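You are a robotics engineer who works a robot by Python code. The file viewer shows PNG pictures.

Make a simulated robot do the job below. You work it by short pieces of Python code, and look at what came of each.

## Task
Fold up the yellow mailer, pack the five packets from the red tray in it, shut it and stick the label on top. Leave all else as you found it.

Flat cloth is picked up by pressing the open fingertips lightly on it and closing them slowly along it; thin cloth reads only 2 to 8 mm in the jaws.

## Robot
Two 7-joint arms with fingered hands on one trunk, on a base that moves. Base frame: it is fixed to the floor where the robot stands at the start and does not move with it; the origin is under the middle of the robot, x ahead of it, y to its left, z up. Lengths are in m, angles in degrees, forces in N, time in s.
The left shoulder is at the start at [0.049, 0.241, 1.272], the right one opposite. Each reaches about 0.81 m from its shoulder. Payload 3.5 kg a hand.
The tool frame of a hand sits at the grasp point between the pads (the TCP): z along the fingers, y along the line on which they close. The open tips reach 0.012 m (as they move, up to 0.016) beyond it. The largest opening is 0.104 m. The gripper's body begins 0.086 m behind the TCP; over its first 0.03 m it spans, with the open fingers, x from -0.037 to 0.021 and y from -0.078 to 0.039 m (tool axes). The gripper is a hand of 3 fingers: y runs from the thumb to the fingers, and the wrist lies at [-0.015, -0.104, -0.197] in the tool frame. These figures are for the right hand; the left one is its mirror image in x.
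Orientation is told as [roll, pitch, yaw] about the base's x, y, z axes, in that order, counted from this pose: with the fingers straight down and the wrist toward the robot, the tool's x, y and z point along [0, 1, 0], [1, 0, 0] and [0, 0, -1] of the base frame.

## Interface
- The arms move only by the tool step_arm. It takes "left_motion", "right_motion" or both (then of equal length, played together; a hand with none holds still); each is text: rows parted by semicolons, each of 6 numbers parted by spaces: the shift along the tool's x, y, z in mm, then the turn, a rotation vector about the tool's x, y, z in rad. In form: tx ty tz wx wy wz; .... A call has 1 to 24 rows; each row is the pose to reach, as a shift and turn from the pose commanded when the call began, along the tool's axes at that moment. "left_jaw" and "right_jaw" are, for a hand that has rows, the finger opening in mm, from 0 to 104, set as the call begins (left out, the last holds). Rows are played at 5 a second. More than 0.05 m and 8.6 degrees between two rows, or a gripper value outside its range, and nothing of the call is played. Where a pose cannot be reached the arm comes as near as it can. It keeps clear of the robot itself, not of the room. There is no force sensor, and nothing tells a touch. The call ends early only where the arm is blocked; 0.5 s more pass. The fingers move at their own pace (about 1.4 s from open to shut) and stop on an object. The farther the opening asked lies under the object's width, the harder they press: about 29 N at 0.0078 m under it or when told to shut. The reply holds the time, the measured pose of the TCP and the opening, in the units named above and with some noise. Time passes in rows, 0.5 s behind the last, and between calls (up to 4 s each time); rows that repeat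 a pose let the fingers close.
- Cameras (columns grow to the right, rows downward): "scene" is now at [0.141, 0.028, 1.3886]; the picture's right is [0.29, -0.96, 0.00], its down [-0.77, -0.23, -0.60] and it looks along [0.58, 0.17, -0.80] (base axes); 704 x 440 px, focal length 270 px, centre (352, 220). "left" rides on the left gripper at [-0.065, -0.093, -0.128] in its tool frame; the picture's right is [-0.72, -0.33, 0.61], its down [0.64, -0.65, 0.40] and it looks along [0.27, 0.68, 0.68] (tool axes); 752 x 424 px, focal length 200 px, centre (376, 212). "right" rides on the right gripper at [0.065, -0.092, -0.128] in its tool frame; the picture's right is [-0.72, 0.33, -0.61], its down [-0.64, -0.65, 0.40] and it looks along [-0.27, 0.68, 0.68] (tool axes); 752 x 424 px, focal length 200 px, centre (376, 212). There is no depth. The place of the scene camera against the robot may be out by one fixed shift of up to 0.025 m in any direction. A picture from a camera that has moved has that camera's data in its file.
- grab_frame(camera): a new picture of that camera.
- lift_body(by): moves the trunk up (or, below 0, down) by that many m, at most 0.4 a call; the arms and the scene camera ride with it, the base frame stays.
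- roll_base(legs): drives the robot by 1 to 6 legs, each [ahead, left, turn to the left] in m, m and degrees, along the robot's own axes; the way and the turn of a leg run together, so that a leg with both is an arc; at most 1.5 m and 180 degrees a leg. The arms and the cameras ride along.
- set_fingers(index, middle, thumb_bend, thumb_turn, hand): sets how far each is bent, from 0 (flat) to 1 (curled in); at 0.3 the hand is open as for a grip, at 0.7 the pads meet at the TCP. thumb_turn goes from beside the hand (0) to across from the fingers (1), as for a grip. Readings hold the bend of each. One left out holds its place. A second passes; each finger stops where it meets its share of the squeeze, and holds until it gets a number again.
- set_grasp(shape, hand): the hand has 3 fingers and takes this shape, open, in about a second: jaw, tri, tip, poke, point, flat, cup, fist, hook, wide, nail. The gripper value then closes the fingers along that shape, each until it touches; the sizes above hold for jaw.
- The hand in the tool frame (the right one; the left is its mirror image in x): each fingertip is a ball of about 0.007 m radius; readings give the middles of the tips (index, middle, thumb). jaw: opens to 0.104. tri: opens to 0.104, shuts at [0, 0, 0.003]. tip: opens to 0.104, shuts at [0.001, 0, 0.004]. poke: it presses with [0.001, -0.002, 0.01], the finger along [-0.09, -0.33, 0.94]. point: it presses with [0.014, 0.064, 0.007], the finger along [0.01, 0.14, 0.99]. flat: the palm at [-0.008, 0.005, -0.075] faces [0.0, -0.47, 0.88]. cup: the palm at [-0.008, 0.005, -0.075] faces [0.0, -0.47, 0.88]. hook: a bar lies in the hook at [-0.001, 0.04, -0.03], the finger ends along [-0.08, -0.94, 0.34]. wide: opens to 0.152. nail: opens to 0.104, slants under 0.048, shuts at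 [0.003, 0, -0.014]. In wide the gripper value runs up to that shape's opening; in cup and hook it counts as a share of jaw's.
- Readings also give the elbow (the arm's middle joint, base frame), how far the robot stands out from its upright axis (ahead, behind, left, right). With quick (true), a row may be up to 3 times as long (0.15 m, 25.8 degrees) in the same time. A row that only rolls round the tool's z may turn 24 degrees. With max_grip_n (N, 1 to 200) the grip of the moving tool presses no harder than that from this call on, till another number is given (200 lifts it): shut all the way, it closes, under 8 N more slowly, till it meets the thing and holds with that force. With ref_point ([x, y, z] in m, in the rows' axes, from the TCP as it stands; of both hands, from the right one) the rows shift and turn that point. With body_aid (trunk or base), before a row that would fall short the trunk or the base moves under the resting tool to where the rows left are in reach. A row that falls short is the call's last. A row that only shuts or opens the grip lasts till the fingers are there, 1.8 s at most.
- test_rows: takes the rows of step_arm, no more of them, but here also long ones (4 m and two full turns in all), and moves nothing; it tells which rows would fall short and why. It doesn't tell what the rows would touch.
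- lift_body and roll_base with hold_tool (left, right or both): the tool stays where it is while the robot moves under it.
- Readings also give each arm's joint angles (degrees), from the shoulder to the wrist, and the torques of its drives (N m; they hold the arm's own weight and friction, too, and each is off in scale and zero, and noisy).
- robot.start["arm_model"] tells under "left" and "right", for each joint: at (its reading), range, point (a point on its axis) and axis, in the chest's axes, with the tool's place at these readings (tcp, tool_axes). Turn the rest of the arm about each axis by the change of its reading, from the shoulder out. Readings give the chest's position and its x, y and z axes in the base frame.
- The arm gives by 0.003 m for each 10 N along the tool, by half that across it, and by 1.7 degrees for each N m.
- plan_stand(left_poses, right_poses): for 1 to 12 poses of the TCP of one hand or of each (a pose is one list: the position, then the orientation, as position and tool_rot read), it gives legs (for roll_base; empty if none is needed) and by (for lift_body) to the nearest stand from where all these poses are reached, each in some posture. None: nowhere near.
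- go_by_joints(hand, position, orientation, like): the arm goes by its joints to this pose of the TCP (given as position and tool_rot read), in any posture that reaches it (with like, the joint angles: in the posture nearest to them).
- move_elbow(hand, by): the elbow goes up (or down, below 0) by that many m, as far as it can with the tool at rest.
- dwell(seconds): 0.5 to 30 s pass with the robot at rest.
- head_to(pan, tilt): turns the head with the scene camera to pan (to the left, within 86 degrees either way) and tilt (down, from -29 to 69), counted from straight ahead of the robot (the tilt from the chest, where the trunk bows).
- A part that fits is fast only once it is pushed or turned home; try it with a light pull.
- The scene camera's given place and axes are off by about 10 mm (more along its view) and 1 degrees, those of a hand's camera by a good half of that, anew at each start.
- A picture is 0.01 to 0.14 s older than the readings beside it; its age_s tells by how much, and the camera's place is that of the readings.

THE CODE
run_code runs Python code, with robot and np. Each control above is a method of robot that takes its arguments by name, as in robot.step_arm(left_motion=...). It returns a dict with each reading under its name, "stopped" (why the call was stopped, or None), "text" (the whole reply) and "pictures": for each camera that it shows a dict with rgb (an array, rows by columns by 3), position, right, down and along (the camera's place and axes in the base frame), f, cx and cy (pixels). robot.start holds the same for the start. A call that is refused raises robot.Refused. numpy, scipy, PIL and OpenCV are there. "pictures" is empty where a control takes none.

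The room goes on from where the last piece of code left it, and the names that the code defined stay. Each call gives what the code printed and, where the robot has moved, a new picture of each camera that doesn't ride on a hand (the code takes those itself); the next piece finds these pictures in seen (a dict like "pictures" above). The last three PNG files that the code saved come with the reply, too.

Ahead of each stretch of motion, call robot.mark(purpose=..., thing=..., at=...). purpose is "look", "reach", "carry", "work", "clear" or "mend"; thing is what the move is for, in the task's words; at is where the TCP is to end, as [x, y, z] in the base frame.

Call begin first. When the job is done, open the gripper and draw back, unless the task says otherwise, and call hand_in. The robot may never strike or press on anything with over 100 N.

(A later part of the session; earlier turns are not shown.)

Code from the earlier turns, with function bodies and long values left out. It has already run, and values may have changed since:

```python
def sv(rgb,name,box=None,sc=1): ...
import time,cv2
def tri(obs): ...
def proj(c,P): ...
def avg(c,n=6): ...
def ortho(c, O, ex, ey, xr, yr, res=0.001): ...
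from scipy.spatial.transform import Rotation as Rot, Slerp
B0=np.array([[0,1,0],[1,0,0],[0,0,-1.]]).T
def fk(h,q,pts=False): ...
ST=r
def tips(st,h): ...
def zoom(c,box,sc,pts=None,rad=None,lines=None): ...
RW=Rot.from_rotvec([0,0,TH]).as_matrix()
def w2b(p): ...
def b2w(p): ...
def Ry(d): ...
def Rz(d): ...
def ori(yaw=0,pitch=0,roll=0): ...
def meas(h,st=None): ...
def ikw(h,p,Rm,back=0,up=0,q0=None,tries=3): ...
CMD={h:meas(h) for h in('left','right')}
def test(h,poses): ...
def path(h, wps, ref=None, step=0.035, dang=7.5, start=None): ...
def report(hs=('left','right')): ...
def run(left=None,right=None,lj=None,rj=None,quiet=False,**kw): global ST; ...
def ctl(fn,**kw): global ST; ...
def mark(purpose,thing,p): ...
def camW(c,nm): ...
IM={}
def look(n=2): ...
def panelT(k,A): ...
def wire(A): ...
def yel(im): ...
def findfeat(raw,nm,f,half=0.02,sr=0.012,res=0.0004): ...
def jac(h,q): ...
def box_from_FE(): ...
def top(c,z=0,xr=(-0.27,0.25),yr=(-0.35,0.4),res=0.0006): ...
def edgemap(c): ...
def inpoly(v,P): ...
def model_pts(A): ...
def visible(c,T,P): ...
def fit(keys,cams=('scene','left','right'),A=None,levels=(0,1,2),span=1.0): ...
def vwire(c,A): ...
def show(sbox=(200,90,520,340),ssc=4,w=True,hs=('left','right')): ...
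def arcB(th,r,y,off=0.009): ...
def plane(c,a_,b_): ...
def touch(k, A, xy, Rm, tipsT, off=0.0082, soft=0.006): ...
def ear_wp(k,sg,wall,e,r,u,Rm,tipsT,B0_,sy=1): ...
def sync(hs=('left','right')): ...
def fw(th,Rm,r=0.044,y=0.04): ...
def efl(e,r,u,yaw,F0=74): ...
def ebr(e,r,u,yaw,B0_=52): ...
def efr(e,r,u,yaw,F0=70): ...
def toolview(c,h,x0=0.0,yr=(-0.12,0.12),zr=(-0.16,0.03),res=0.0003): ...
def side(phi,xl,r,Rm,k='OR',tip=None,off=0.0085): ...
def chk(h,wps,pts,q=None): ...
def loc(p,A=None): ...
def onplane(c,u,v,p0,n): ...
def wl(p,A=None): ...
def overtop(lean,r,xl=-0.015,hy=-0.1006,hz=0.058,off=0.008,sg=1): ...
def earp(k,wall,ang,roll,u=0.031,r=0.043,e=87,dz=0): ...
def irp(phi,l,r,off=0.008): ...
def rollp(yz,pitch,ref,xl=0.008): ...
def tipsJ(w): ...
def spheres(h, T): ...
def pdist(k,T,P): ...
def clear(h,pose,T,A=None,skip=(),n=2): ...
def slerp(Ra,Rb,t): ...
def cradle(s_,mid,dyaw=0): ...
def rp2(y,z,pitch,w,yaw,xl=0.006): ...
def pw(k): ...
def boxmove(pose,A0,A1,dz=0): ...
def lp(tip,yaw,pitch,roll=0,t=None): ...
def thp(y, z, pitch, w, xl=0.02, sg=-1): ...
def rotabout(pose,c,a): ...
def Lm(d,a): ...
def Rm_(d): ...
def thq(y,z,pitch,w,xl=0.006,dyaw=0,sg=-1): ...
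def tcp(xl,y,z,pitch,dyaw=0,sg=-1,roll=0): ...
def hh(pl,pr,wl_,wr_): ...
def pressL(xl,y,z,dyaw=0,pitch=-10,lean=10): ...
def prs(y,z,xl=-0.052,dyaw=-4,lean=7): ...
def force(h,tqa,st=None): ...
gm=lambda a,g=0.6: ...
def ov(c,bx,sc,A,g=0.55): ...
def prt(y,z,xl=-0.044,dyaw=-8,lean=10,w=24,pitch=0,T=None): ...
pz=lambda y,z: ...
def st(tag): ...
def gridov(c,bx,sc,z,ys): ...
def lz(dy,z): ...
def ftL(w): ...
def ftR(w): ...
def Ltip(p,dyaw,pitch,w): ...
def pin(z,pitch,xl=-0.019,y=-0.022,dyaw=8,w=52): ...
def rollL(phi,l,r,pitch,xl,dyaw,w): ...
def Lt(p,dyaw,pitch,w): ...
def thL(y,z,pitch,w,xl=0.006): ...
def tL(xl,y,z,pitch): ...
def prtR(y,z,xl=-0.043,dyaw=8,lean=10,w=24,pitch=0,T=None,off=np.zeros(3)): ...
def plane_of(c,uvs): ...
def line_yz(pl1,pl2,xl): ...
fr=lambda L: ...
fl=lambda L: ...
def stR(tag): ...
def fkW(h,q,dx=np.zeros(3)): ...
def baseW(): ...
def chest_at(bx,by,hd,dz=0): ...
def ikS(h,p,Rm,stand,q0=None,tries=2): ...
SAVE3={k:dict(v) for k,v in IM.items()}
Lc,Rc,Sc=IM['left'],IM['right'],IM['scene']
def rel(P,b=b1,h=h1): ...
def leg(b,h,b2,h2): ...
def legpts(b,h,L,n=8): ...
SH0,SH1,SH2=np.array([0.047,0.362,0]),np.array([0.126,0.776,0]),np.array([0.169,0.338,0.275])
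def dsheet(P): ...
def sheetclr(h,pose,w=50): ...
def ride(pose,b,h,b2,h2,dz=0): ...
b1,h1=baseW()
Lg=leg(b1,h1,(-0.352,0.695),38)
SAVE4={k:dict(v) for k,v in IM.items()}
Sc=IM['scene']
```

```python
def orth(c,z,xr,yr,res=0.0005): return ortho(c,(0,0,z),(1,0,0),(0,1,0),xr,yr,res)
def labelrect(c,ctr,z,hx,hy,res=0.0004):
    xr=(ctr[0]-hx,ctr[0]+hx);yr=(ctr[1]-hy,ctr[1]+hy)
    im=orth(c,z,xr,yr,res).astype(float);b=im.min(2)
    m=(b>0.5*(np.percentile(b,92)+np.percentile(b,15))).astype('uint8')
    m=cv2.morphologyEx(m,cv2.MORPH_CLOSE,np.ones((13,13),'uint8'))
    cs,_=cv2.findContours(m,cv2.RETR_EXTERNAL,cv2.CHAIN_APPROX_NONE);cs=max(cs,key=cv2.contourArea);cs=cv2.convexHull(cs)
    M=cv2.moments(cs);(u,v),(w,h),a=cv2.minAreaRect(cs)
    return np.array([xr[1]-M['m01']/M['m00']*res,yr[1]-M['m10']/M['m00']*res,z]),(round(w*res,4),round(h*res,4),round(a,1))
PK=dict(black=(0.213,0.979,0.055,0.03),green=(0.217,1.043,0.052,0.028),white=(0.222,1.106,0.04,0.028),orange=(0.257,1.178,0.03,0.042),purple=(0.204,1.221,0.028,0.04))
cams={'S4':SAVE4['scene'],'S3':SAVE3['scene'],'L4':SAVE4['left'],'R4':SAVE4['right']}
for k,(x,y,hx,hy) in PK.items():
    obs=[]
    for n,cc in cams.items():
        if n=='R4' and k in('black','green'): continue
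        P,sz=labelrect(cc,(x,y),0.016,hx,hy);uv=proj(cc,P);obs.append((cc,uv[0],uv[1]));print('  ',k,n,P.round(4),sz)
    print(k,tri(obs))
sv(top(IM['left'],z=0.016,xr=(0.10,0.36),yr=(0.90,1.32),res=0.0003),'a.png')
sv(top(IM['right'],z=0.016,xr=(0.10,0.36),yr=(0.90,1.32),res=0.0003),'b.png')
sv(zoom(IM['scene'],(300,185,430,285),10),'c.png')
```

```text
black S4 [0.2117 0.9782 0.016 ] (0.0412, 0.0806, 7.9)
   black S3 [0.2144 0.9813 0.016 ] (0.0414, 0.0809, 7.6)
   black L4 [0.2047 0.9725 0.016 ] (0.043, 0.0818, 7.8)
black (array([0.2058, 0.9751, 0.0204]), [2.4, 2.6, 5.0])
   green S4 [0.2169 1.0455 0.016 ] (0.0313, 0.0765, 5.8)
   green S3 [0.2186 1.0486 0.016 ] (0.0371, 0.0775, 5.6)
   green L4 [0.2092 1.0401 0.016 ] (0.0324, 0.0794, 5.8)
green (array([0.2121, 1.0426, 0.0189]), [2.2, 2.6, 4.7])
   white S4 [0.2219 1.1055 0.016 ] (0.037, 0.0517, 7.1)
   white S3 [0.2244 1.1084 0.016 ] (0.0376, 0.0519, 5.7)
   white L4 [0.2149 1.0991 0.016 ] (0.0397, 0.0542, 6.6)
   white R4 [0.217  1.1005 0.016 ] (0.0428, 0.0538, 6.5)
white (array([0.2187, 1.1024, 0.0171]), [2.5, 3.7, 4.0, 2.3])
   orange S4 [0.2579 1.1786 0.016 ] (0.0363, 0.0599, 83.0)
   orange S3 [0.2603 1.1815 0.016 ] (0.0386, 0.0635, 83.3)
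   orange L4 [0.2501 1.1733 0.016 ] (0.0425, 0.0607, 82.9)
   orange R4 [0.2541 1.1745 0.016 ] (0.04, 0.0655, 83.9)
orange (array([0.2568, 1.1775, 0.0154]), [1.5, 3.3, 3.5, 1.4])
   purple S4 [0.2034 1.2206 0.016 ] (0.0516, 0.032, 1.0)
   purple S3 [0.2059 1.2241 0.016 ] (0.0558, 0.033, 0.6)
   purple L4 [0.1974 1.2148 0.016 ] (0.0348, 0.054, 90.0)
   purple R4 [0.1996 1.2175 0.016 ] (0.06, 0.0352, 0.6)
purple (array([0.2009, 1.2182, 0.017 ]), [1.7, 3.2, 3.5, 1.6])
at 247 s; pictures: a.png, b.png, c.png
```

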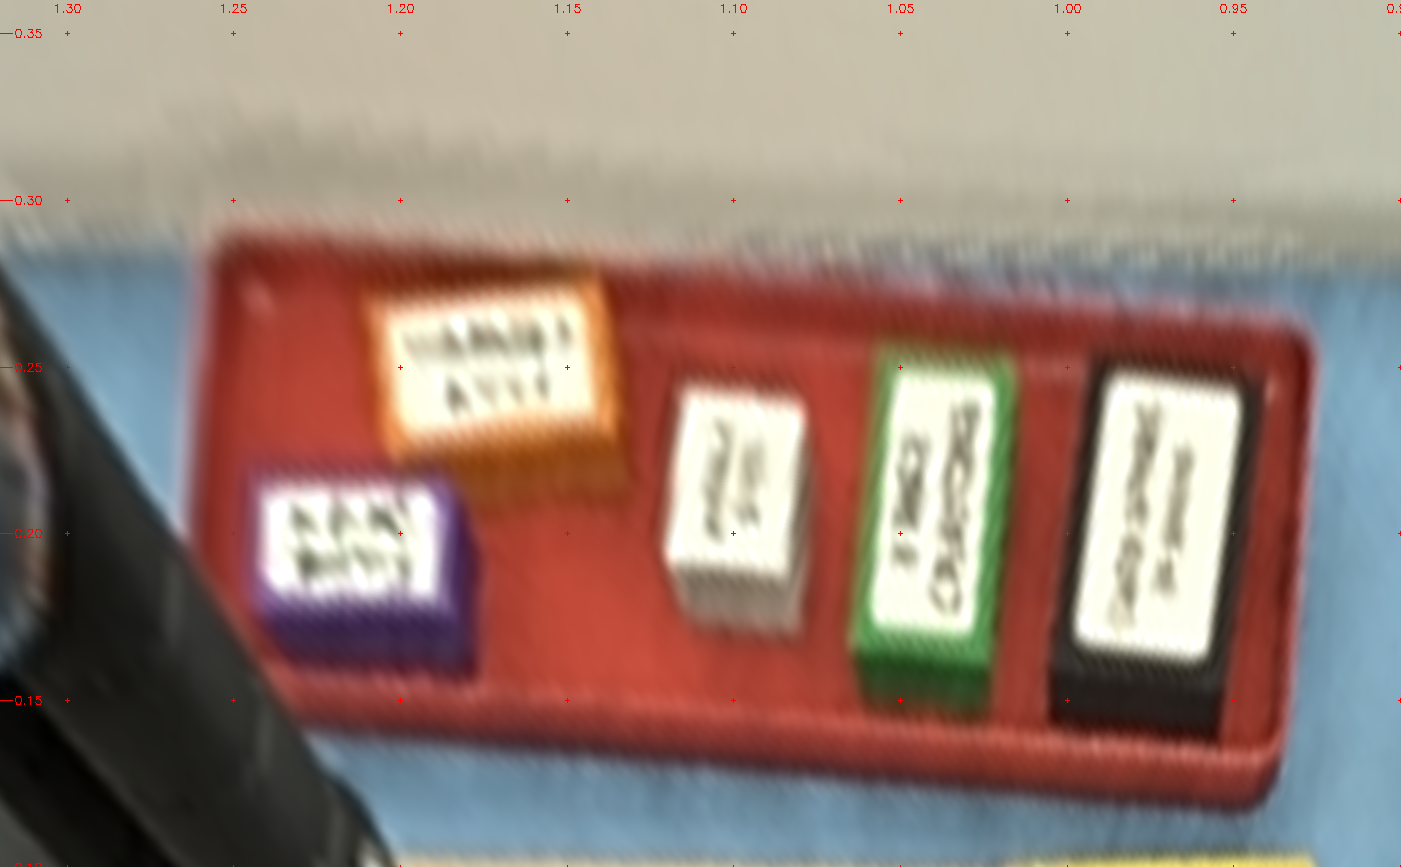

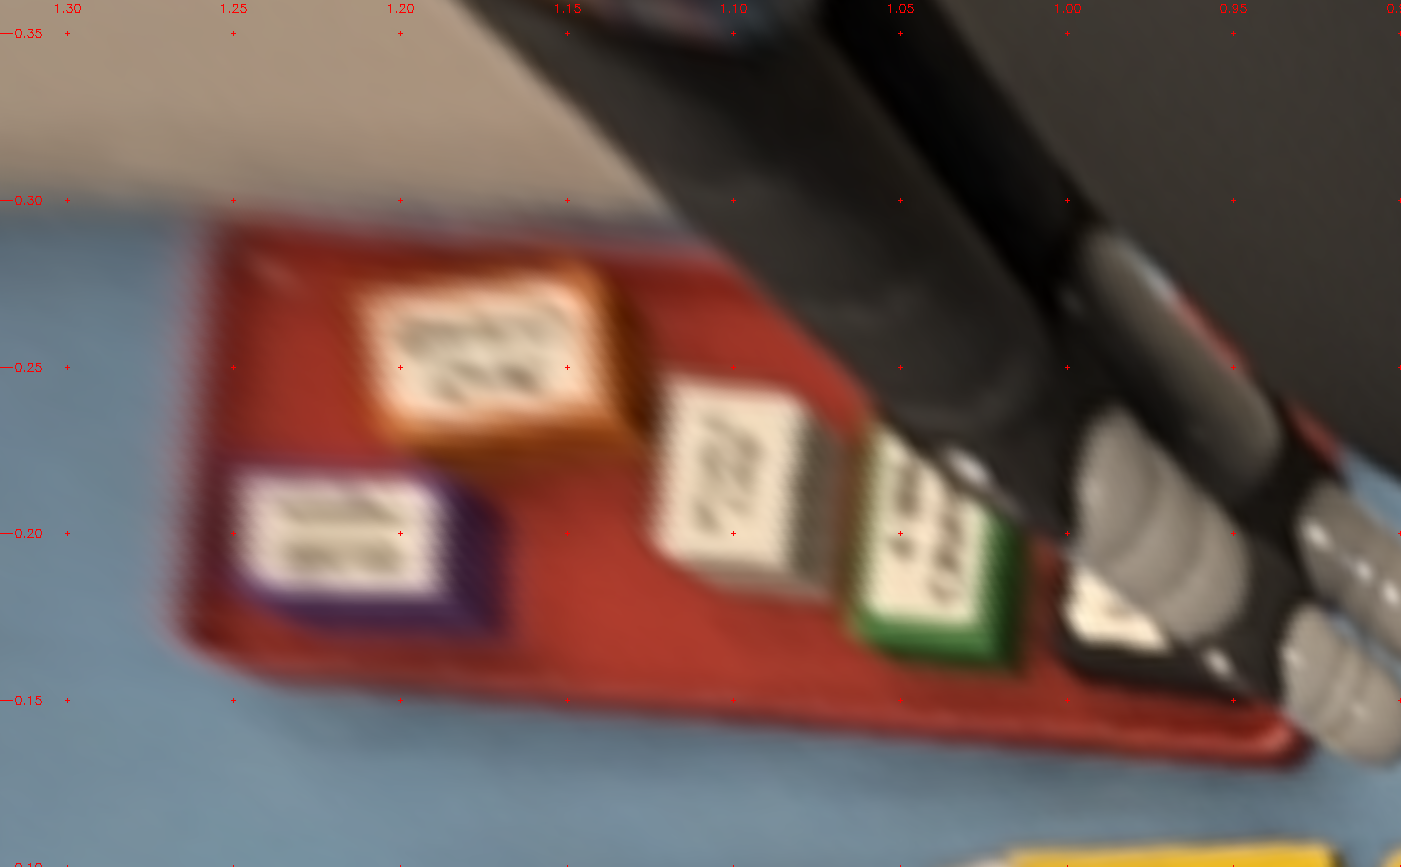

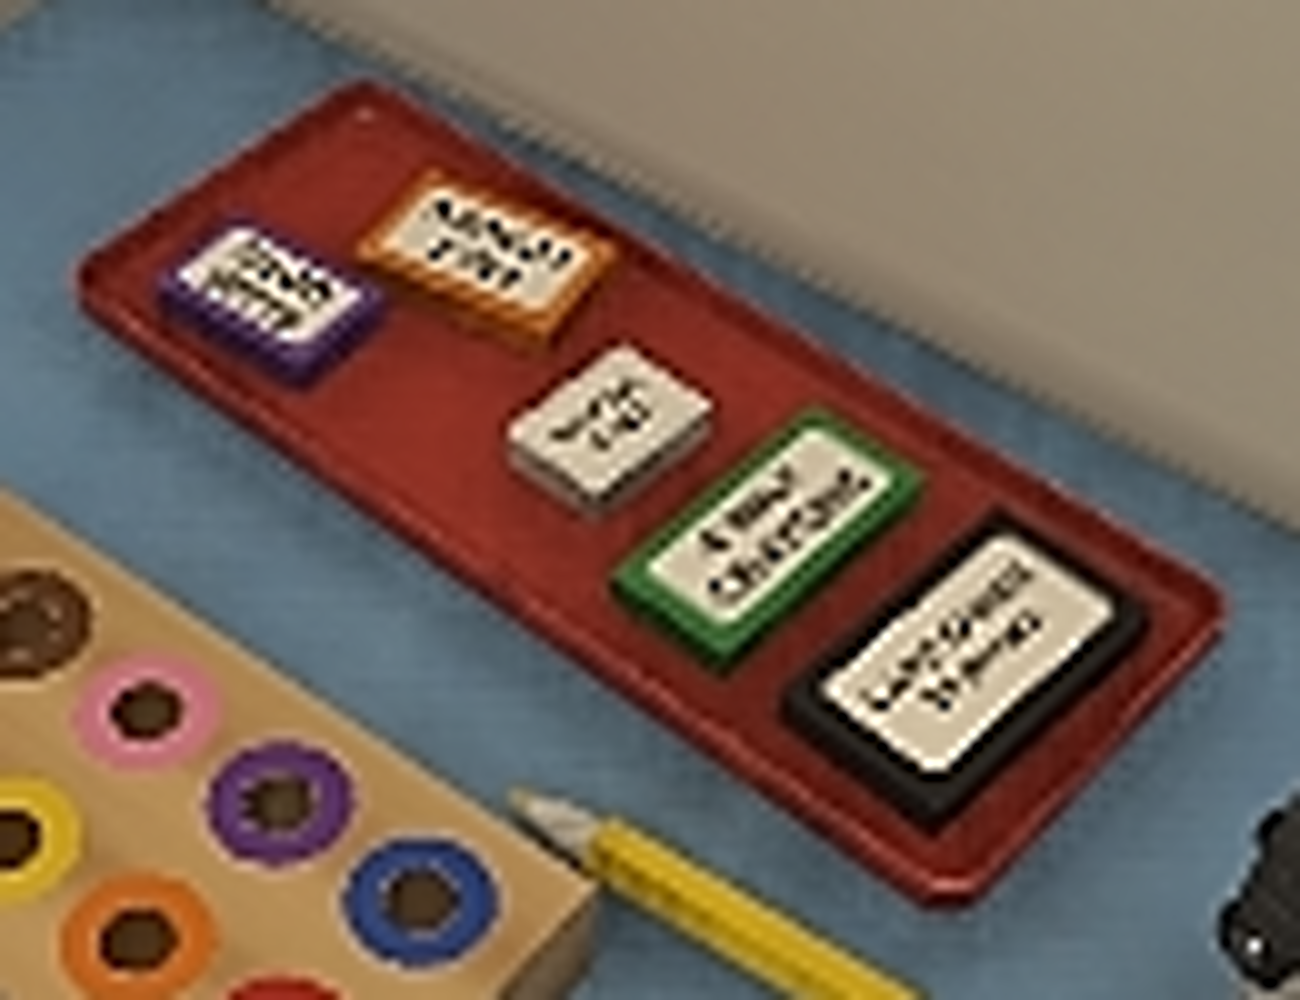

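```python
Gb=np.array([0.209,0.976,0.0125]);Rb=Ry(-4)@ori(82.3)
hov=(Gb+np.array([0,0,0.035]),Rb)
p0,R0=CMD['right']
ps=path('right',[(np.array([0.13,0.915,0.135]),slerp(R0,Rb,0.6)),(hov[0]+np.array([-0.015,-0.012,0.03]),Rb),(hov[0],Rb,0.02)],step=0.04)
print([sheetclr('right',p) for p in ps])
r=test('right',ps+path('right',[(Gb,Rb)],start=hov))
print(ikw('right',Gb,Rb))
if 'every row' in r['text']:
    mark('reach','black packet',Gb)
    run(right=ps,rj=60)
    print('elbow',b2w(np.array(ST['right_elbow'])))
    look(3)
    T=b2w(tips(ST,'right'))
    sv(top(IM['right'],z=0.014,xr=(0.12,0.30),yr=(0.90,1.10),res=0.0002),'a.png')
    sv(zoom(IM['right'],(250,150,500,370),5),'b.png')
    sv(top(IM['left'],z=0.014,xr=(0.12,0.30),yr=(0.90,1.10),res=0.0002),'c.png')
```

```text
[np.float64(0.124), np.float64(0.114), np.float64(0.113), np.float64(0.113), np.float64(0.093), np.float64(0.08), np.float64(0.075), np.float64(0.073), np.float64(0.074)]
every row is in reach
right fingertips at the last pose, as now bent (base frame): [[0.531, 1.087, 0.811], [0.548, 1.09, 0.812], [0.543, 1.05, 0.812]]
(np.float64(0.002496289586134052), array([ 52.4905,  12.5378, -48.469 ,  45.1568,  57.1985, -43.7539,
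       -32.0475]))
t 249.3
right p [0.2086 0.9771 0.0471] err mm [-0.4  1.1 -0.4] deg [ 0.  -0.1  0.1] w 0.0588 bend [0.47, 0.47, 0.49, 1.0] 
   q [55.2, 17.4, -54.7, 54.3, 58.2, -46.7, -23.3] tq [14.59, 0.48, 3.18, 4.68, 0.15, 0.63, 0.14] 
   tips [[0.2082, 1.0149, 0.0435], [0.2254, 1.0123, 0.0442], [0.2047, 0.9399, 0.0442]]
elbow [0.0601 0.6331 0.2952]
at 249 s; pictures: scene, a.png, b.png, c.png
```

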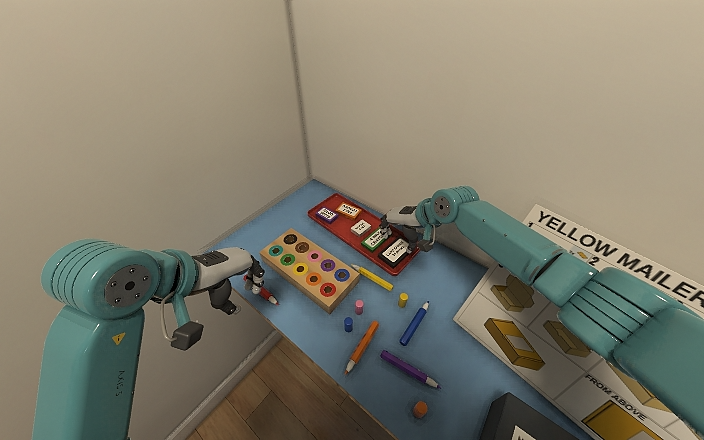

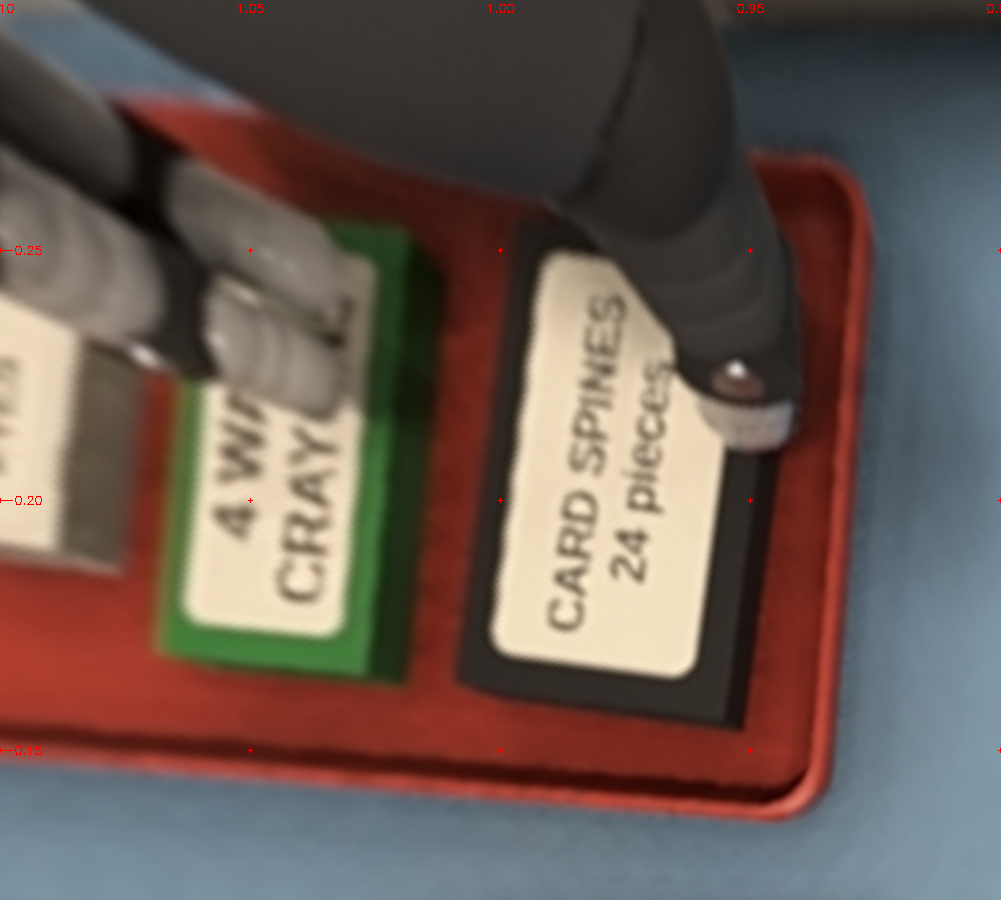

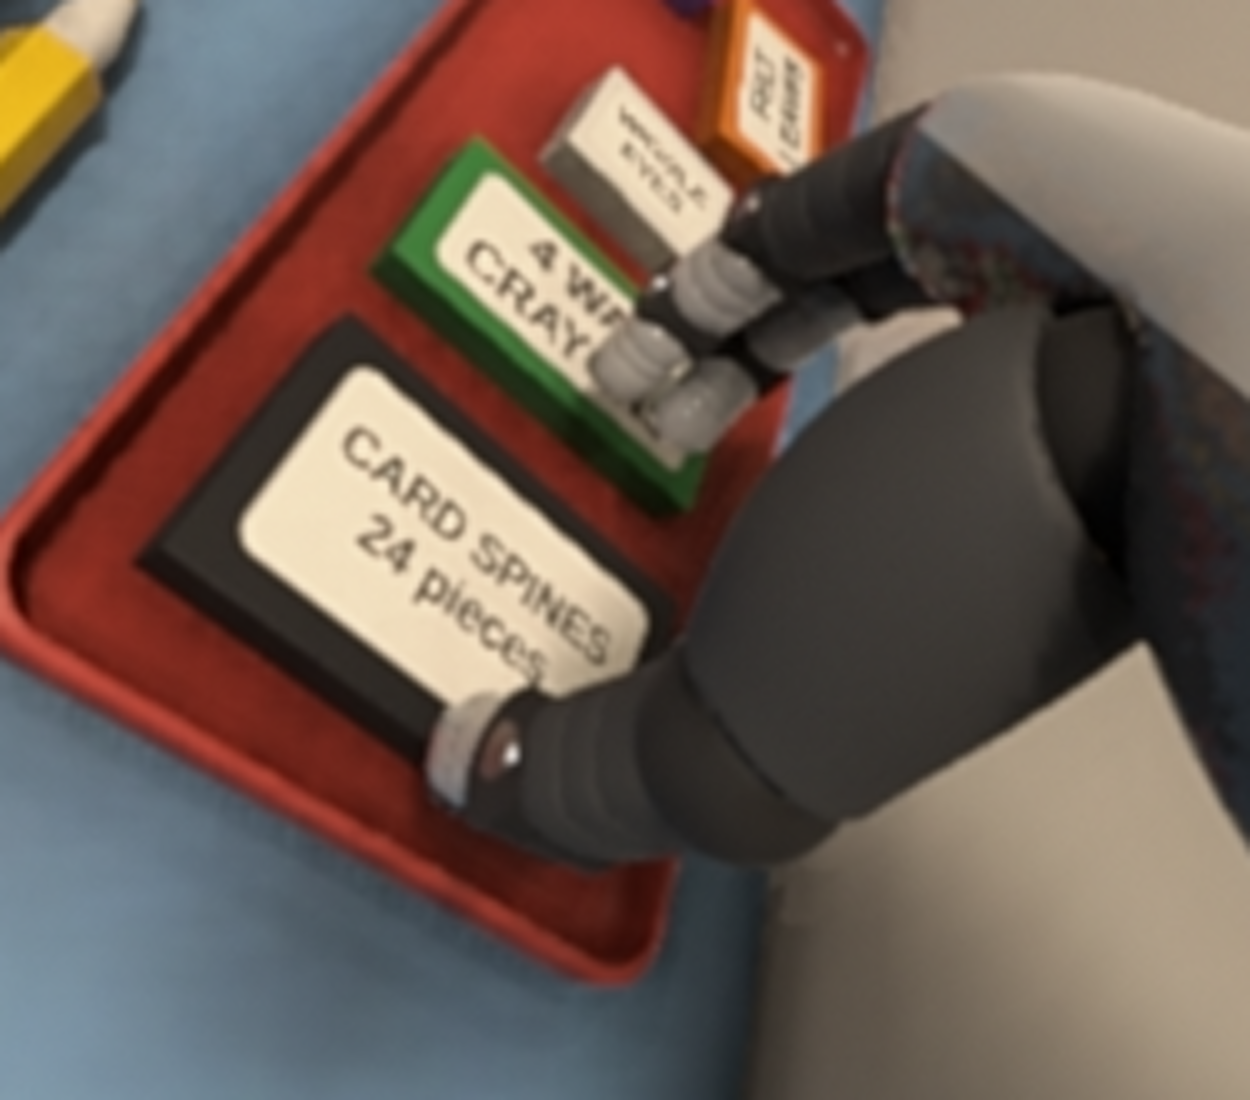

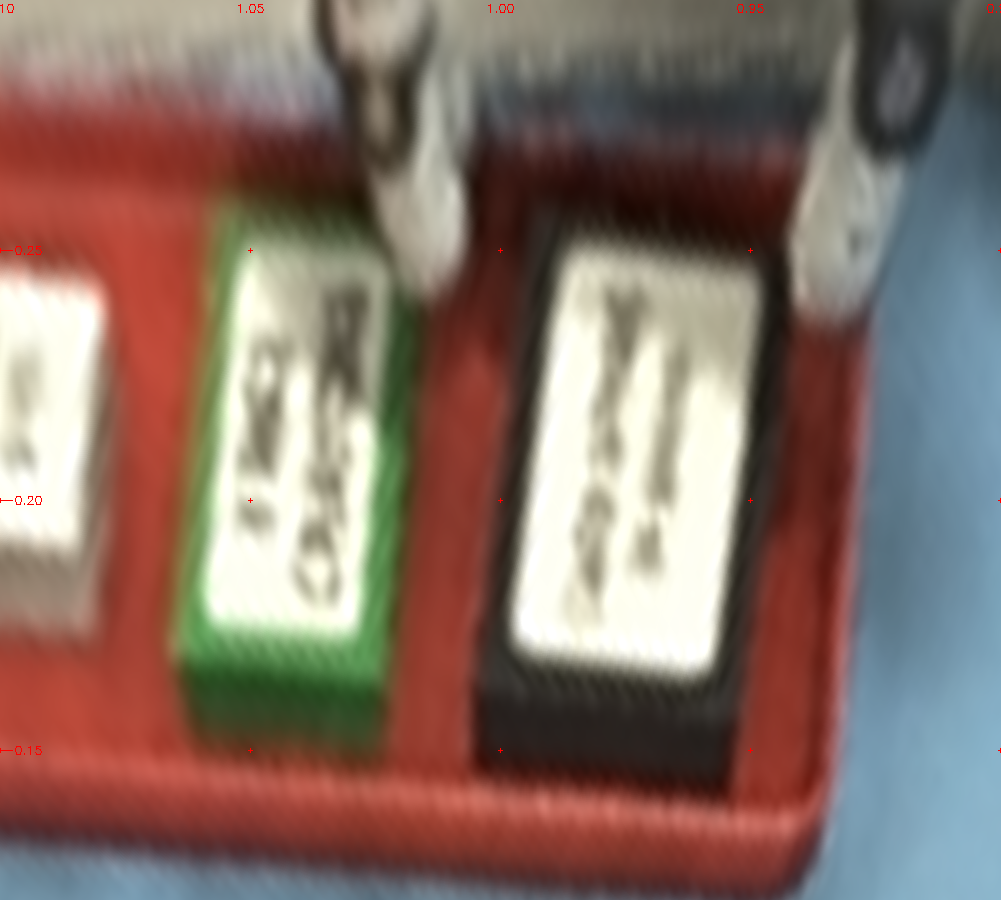

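```python
off=meas('right')[0]-CMD['right'][0];print(off)
tqR=np.array(ST['right_joint torques'])
G=np.array([0.2065,0.9765,0.0122])-np.array([0,0.0008,0])
run(right=path('right',[(G+[0,0,0.012],Rb,0.015),(G,Rb,0.006)]),rj=56.5)
print(force('right',tqR))
c=camW(avg('right',2),'right');sv(zoom(c,(280,170,480,350),5),'a.png')
if ST['right_position'][2]<w2b(G)[2]+0.004:
    run(right=[CMD['right']]*2,rj=0,max_grip_n=15)
    c=camW(avg('right',2),'right');sv(zoom(c,(280,170,480,350),5),'b.png')
```

```text
[-0.0004  0.0011 -0.0004]
t 250.6
right p [0.2044 0.9747 0.0145] err mm [-2.1 -1.   2.3] deg [ 0.  -0.1 -0. ] w 0.0555 bend [0.48, 0.48, 0.49, 1.0] 
   q [53.6, 14.6, -54.3, 47.5, 59.8, -42.3, -28.4] tq [13.36, 0.47, 2.19, 2.98, -0.02, 0.21, -0.01] 
   tips [[0.2038, 1.0102, 0.0103], [0.2202, 1.0089, 0.0118], [0.2003, 0.9403, 0.0109]]
[ 1.8  1.9 -5. ]
t 251.5
right p [0.2057 0.9743 0.0137] err mm [-0.8 -1.4  1.5] deg [-0.1 -0.1 -0. ] w 0.0497 bend [0.51, 0.51, 0.51, 1.0] 
   q [53.6, 14.7, -54.3, 47.5, 59.8, -42.4, -28.4] tq [13.73, -0.12, 1.92, 3.71, 0.05, 0.51, 0.12] 
   tips [[0.2044, 1.0058, 0.009], [0.2212, 1.004, 0.0111], [0.2016, 0.9417, 0.011]]
at 251 s; pictures: scene, a.png, b.png
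```

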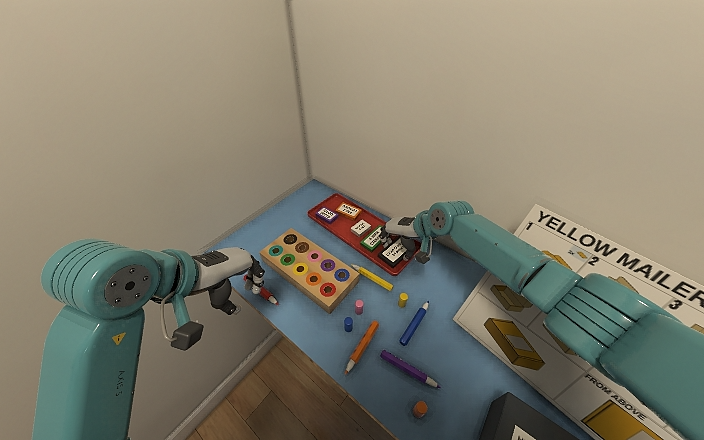

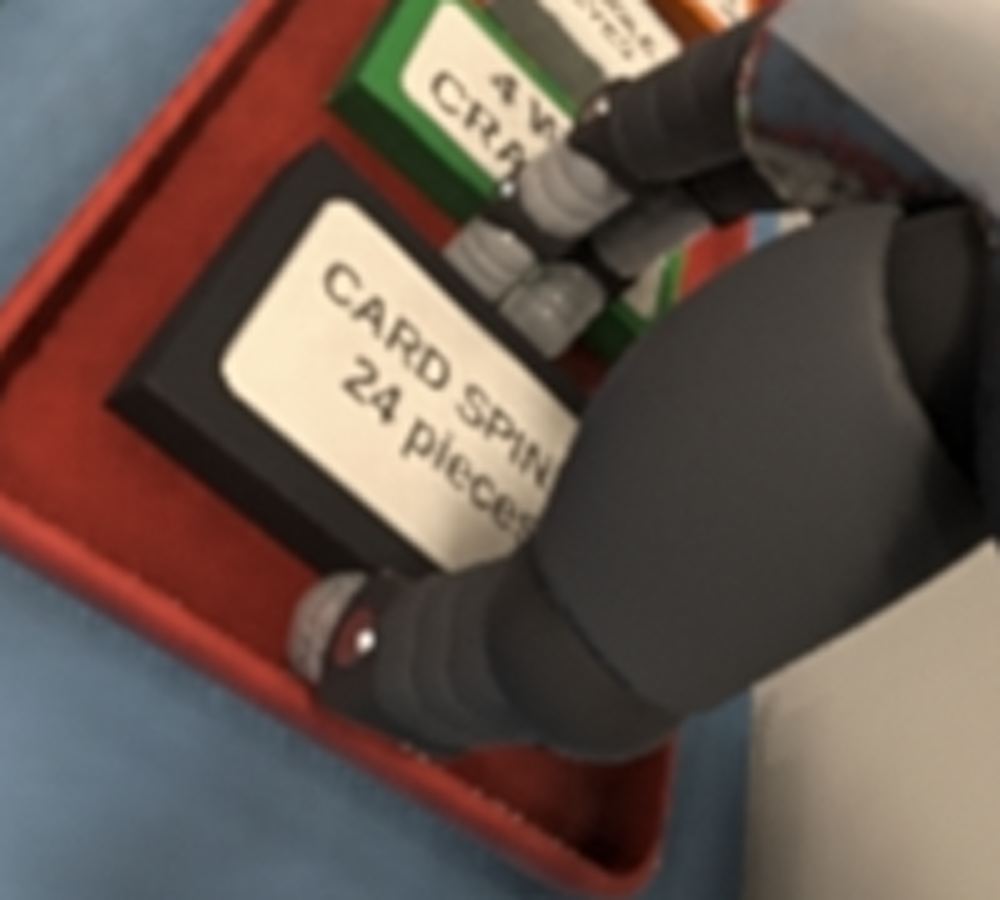

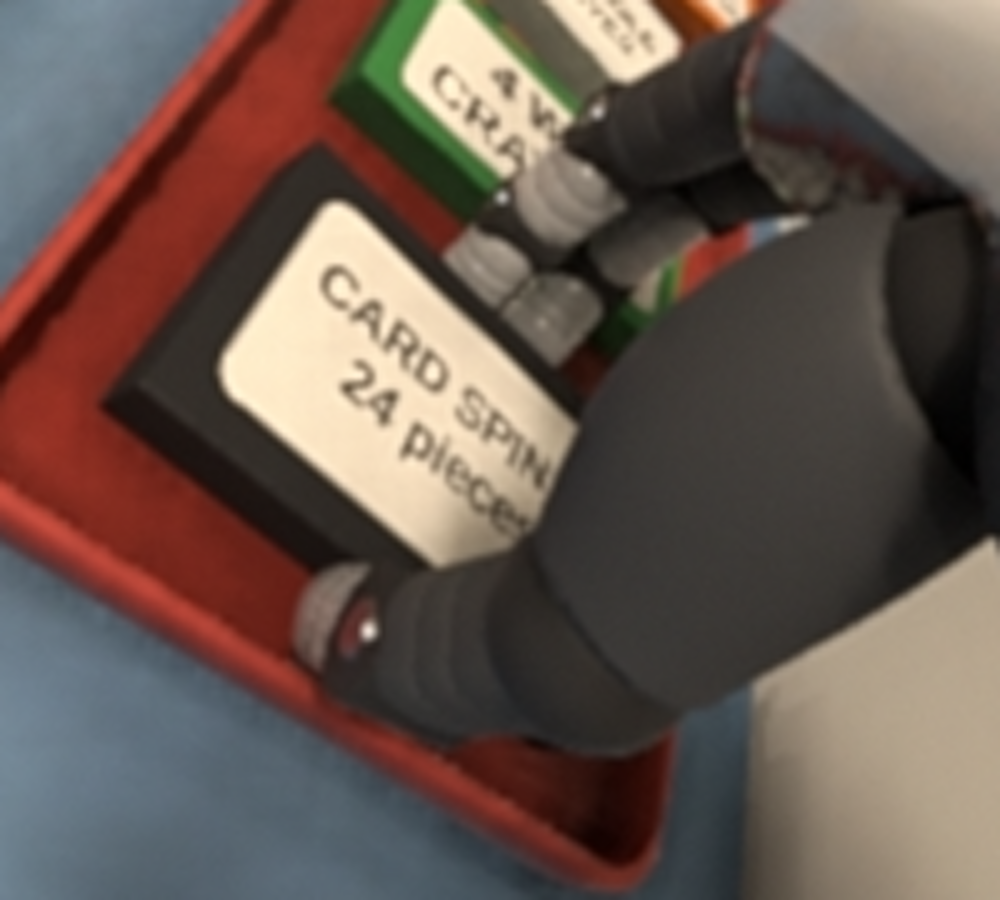

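```python
def relpose(x,y,z,yaw,pitch=0):
    b,h=baseW();return (np.r_[b,z]+Rz(h)@np.array([x,y,0]),ori(h+yaw,pitch))
p0,R0=CMD['right'];CR=relpose(0.375,-0.15,0.15,45)
mark('carry','black packet',wl((0.004,-0.05,0.012)))
ps=path('right',[(p0+[0,0,0.012],R0,0.006),(p0+[-0.002,0,0.04],R0,0.014),(p0+[-0.03,-0.03,0.085],R0,0.03),CR],step=0.035)
print(min(sheetclr('right',p) for p in ps))
run(right=ps)
look(2);sv(zoom(IM['right'],(230,130,530,390),4),'a.png');sv(zoom(IM['scene'],(280,170,520,350),5),'b.png')
b,h=baseW()
for h2 in(25,12,0,-15): print(h2,sheetclr('right',ride(CMD['right'],b,h,b,h2)),ride(CMD['right'],b,h,b,h2)[0].round(3))
Gw=np.array([0.2165,1.102,0.0125])
for h2 in(18,12,6): 
    e,q,pts=ikS('left',Gw,ori(-6.5),(b[0],b[1],h2,0));print(h2,round(e,1),q.round(0),pts[3].round(2))
```

```text
0.069
t 254.8
right p [0.0374 0.8072 0.1488] err mm [ 1.1 -4.6 -1.2] deg [ 0.1 -0.2  0.1] w 0.0487 bend [0.51, 0.51, 0.51, 1.0] 
   q [34.7, 54.2, -49.5, 131.7, 46.8, -65.0, 18.7] tq [8.01, 3.83, 3.88, 3.51, -0.06, 0.74, 0.05] 
   tips [[0.0353, 0.8391, 0.1452], [0.0524, 0.8371, 0.1452], [0.0327, 0.776, 0.1454]]
25 0.096 [0.051 0.723 0.15 ]
12 0.079 [0.046 0.632 0.15 ]
0 0.081 [0.023 0.55  0.15 ]
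-15 0.108 [-0.029  0.459  0.15 ]
18 5.9 [ 64.   5. -37.  11.  60. -35. -38.] [-0.13  1.04  0.34]
12 0.0 [ 51.  16. -24.  37.  43. -45. -25.] [-0.15  1.06  0.28]
6 0.0 [ 42.  26. -23.  52.  44. -48. -16.] [-0.16  1.09  0.27]
at 255 s; pictures: scene, a.png, b.png
```

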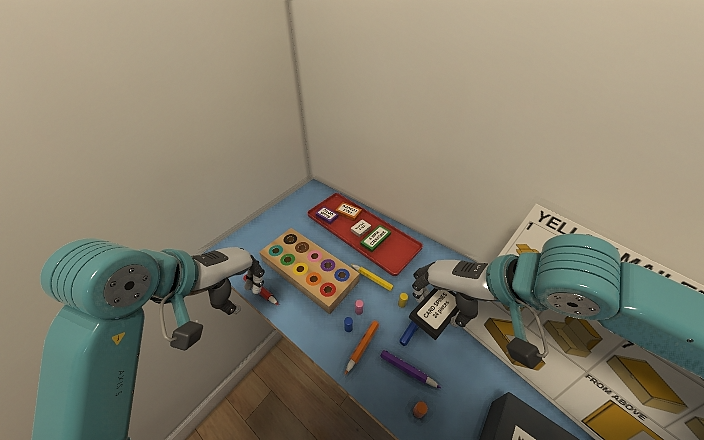

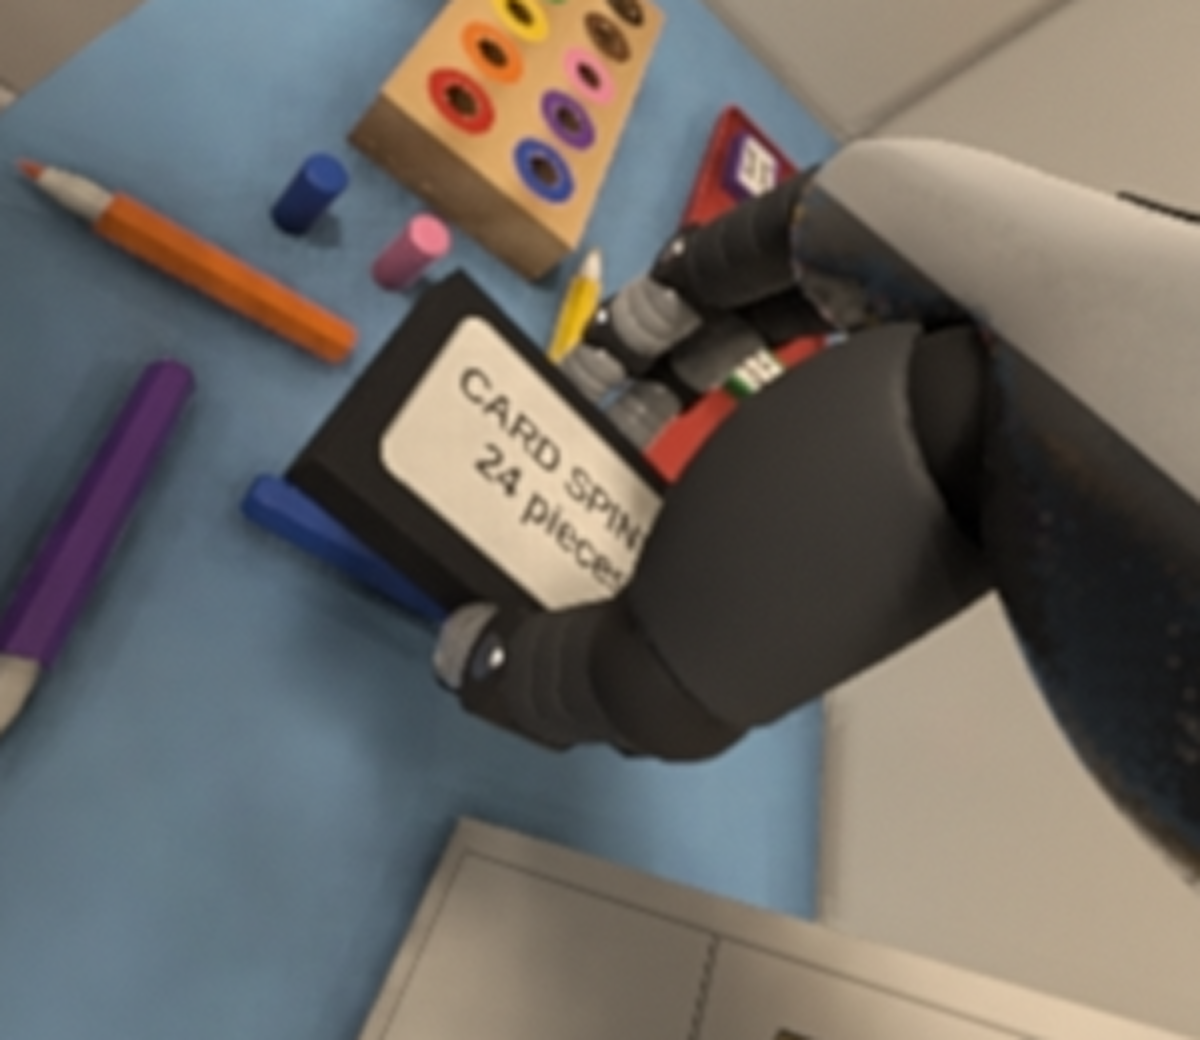

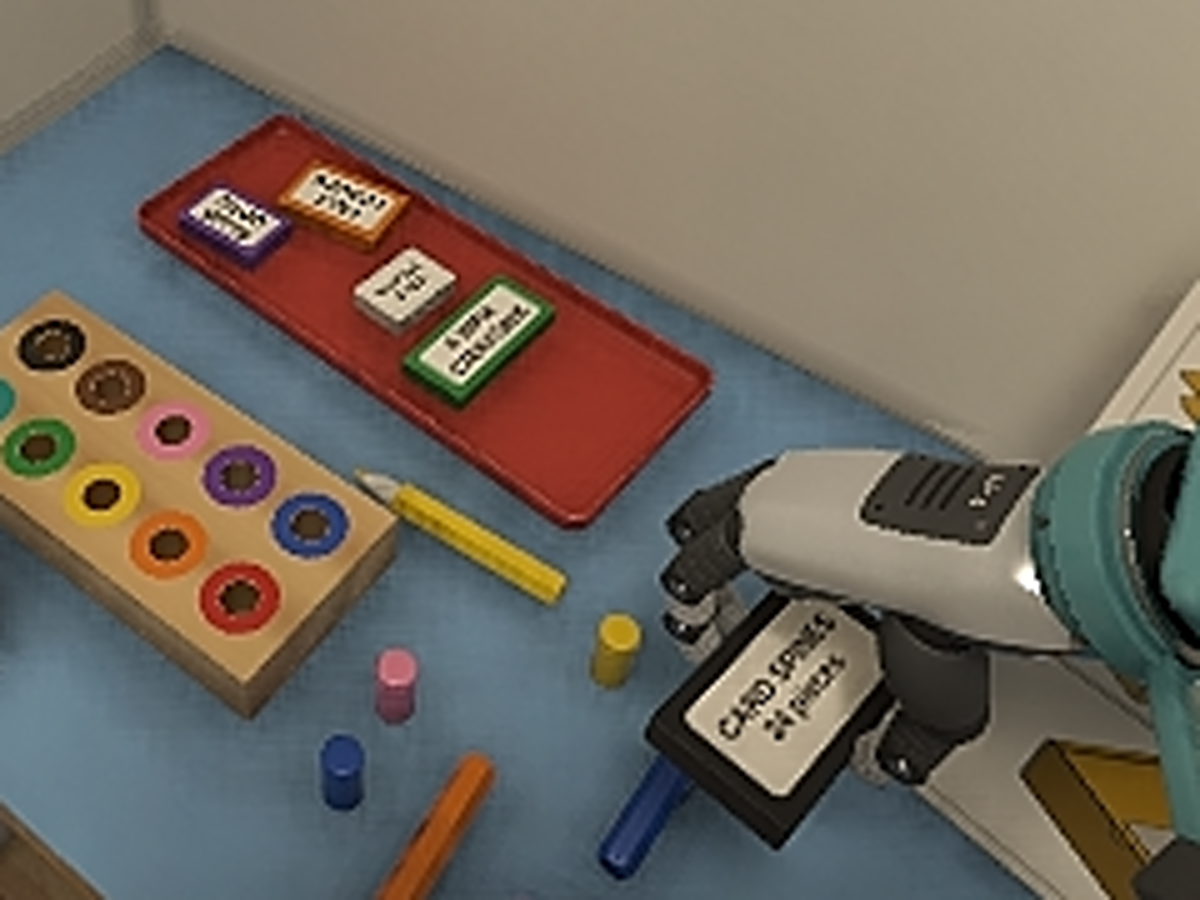

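```python
b,h=baseW();stand=(b[0],b[1],8,0)
ch,ca=chest_at(*stand)
q0=np.array(ST['left_joint angles'])
for tgt in[(0.04,1.0,0.15),(0.10,1.05,0.14),(0.15,1.08,0.13)]:
    e,q1,_=ikS('left',np.array(tgt),ori(-6.5),stand);print(tgt,round(e,2),q1.round(0))
    for s in np.linspace(0,1,9):
        p,Rm=fk('left',q0+(q1-q0)*s);print('    ',(ch+ca@p).round(3),end='')
    print()
```

```text
(0.04, 1.0, 0.15) 0.0 [ 15.  38. -16. 126.  32. -83.  20.]
     [0.005 0.934 0.161]     [0.045 0.862 0.222]     [0.054 0.816 0.313]     [0.06  0.824 0.405]     [0.086 0.882 0.458]     [0.129 0.954 0.44 ]     [0.156 1.002 0.353]     [0.13  1.011 0.238]     [0.04 1.   0.15]
(0.1, 1.05, 0.14) 0.0 [ 24.  40. -18. 109.  39. -75.  13.]
     [0.005 0.934 0.161]     [0.048 0.863 0.214]     [0.066 0.818 0.297]     [0.085 0.827 0.382]     [0.124 0.887 0.432]     [0.175 0.967 0.414]     [0.205 1.03  0.33 ]     [0.181 1.055 0.221]     [0.1  1.05 0.14]
(0.15, 1.08, 0.13) 0.0 [ 33.  37. -20.  93.  41. -70.   4.]
     [0.005 0.934 0.161]     [0.053 0.863 0.209]     [0.081 0.819 0.287]     [0.112 0.831 0.369]     [0.161 0.897 0.415]     [0.218 0.985 0.393]     [0.247 1.057 0.309]     [0.224 1.087 0.203]     [0.15 1.08 0.13]
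at 255 s; pictures: none, as the robot has not moved
```

```python
def R2rpy(Rw):
    M=RW@Rw@B0.T;return [round(float(x),2) for x in Rot.from_matrix(M).as_euler('xyz',degrees=True)]
print(R2rpy(meas('left')[1]),ST['left_tool_rot'],R2rpy(meas('right')[1]),ST['right_tool_rot'])
mark('reach','white packet',Gw)
b,h=baseW()
ctl('roll_base',legs=[[0,0,round(8-h,1)]]);sync();print(baseW(),ST['t'],ST['right_gripper_width'])
tg=np.array([0.05,1.01,0.15]);Rt=ori(-6.5)
e,q1=ikw('left',tg,Rt,q0=[15,30,-16,120,32,-83,20]);print(e,q1.round(0))
try:
    ctl('go_by_joints',hand='left',position=[round(float(x),4) for x in w2b(tg)],orientation=R2rpy(Rt),like=[round(float(x),1) for x in q1]);sync(['left']);print(ST['t']);report(['left','right'])
except robot.Refused as ex: print('refused',ex)
```

```text
[0.0, 0.0, 29.5] [0.0, 0.0, 29.5] [-0.2, -0.1, 100.3] [-0.2, -0.1, 100.3]
(array([-0.3536,  0.6976]), np.float64(7.300000000000001)) 256.5 0.0487
4.87000134752409e-05 [ 14.  36. -12. 124.  33. -83.  17.]
261.6
left p [0.0507 1.0101 0.1495] err mm [0. 0. 0.] deg [0. 0. 0.] w 0.0282 bend [0.59, 0.6, 0.59, 1.0] 
   q [14.5, 37.0, -12.6, 124.1, 32.5, -83.0, 17.1] tq [5.1, 4.72, 4.95, 4.63, -0.05, 0.49, 0.09] 
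   tips [[0.0712, 1.0017, 0.1458], [0.0725, 1.0188, 0.1448], [0.0296, 1.0129, 0.1468]]
right p [0.0372 0.5945 0.1486] err mm [ 0.2  0.3 -0.2] deg [-0.1 -0.   0.1] w 0.0483 bend [0.51, 0.51, 0.51, 1.0] 
   q [34.8, 54.1, -49.6, 131.5, 47.1, -65.0, 18.5] tq [7.94, 3.32, 4.17, 3.96, -0.09, 0.69, 0.1] 
   tips [[0.0514, 0.6231, 0.145], [0.0652, 0.6128, 0.1449], [0.0175, 0.5699, 0.1453]]
at 262 s; pictures: scene
```

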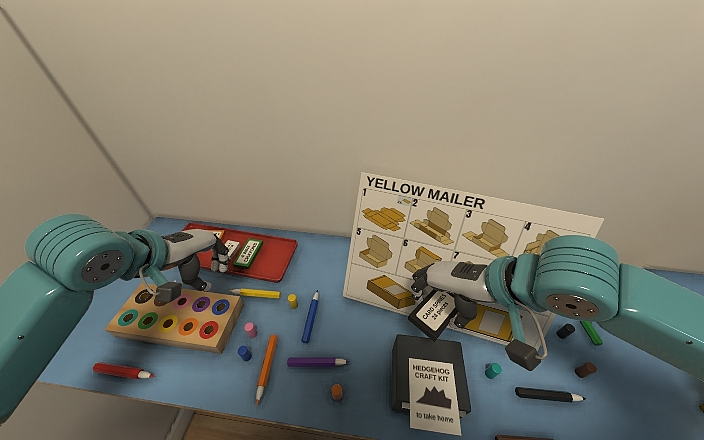

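```python
Rw=ori(-6.5)
ps=path('left',[(Gw+[-0.04,-0.02,0.085],Rw),(Gw+[-0.002,0,0.035],Rw,0.025)],step=0.04)
run(left=ps,lj=68)
tqL=np.array(ST['left_joint torques'])
c=camW(avg('left',3),'left')
sv(top(c,z=0.014,xr=(0.14,0.32),yr=(1.0,1.28),res=0.0002),'a.png')
sv(zoom(c,(250,130,500,370),5),'b.png')
```

```text
t 263.5
left p [0.2121 1.1012 0.0468] err mm [-2.4 -0.8 -0.7] deg [-0.2  0.1  0.1] w 0.0659 bend [0.44, 0.44, 0.46, 1.0] 
   q [41.8, 25.4, -19.9, 58.8, 40.4, -54.7, -14.0] tq [9.8, 3.72, 3.43, 4.72, 0.13, 0.46, 0.05] 
   tips [[0.2523, 1.089, 0.0432], [0.2539, 1.1079, 0.0425], [0.1702, 1.1063, 0.0438]]
at 263 s; pictures: scene, a.png, b.png
```

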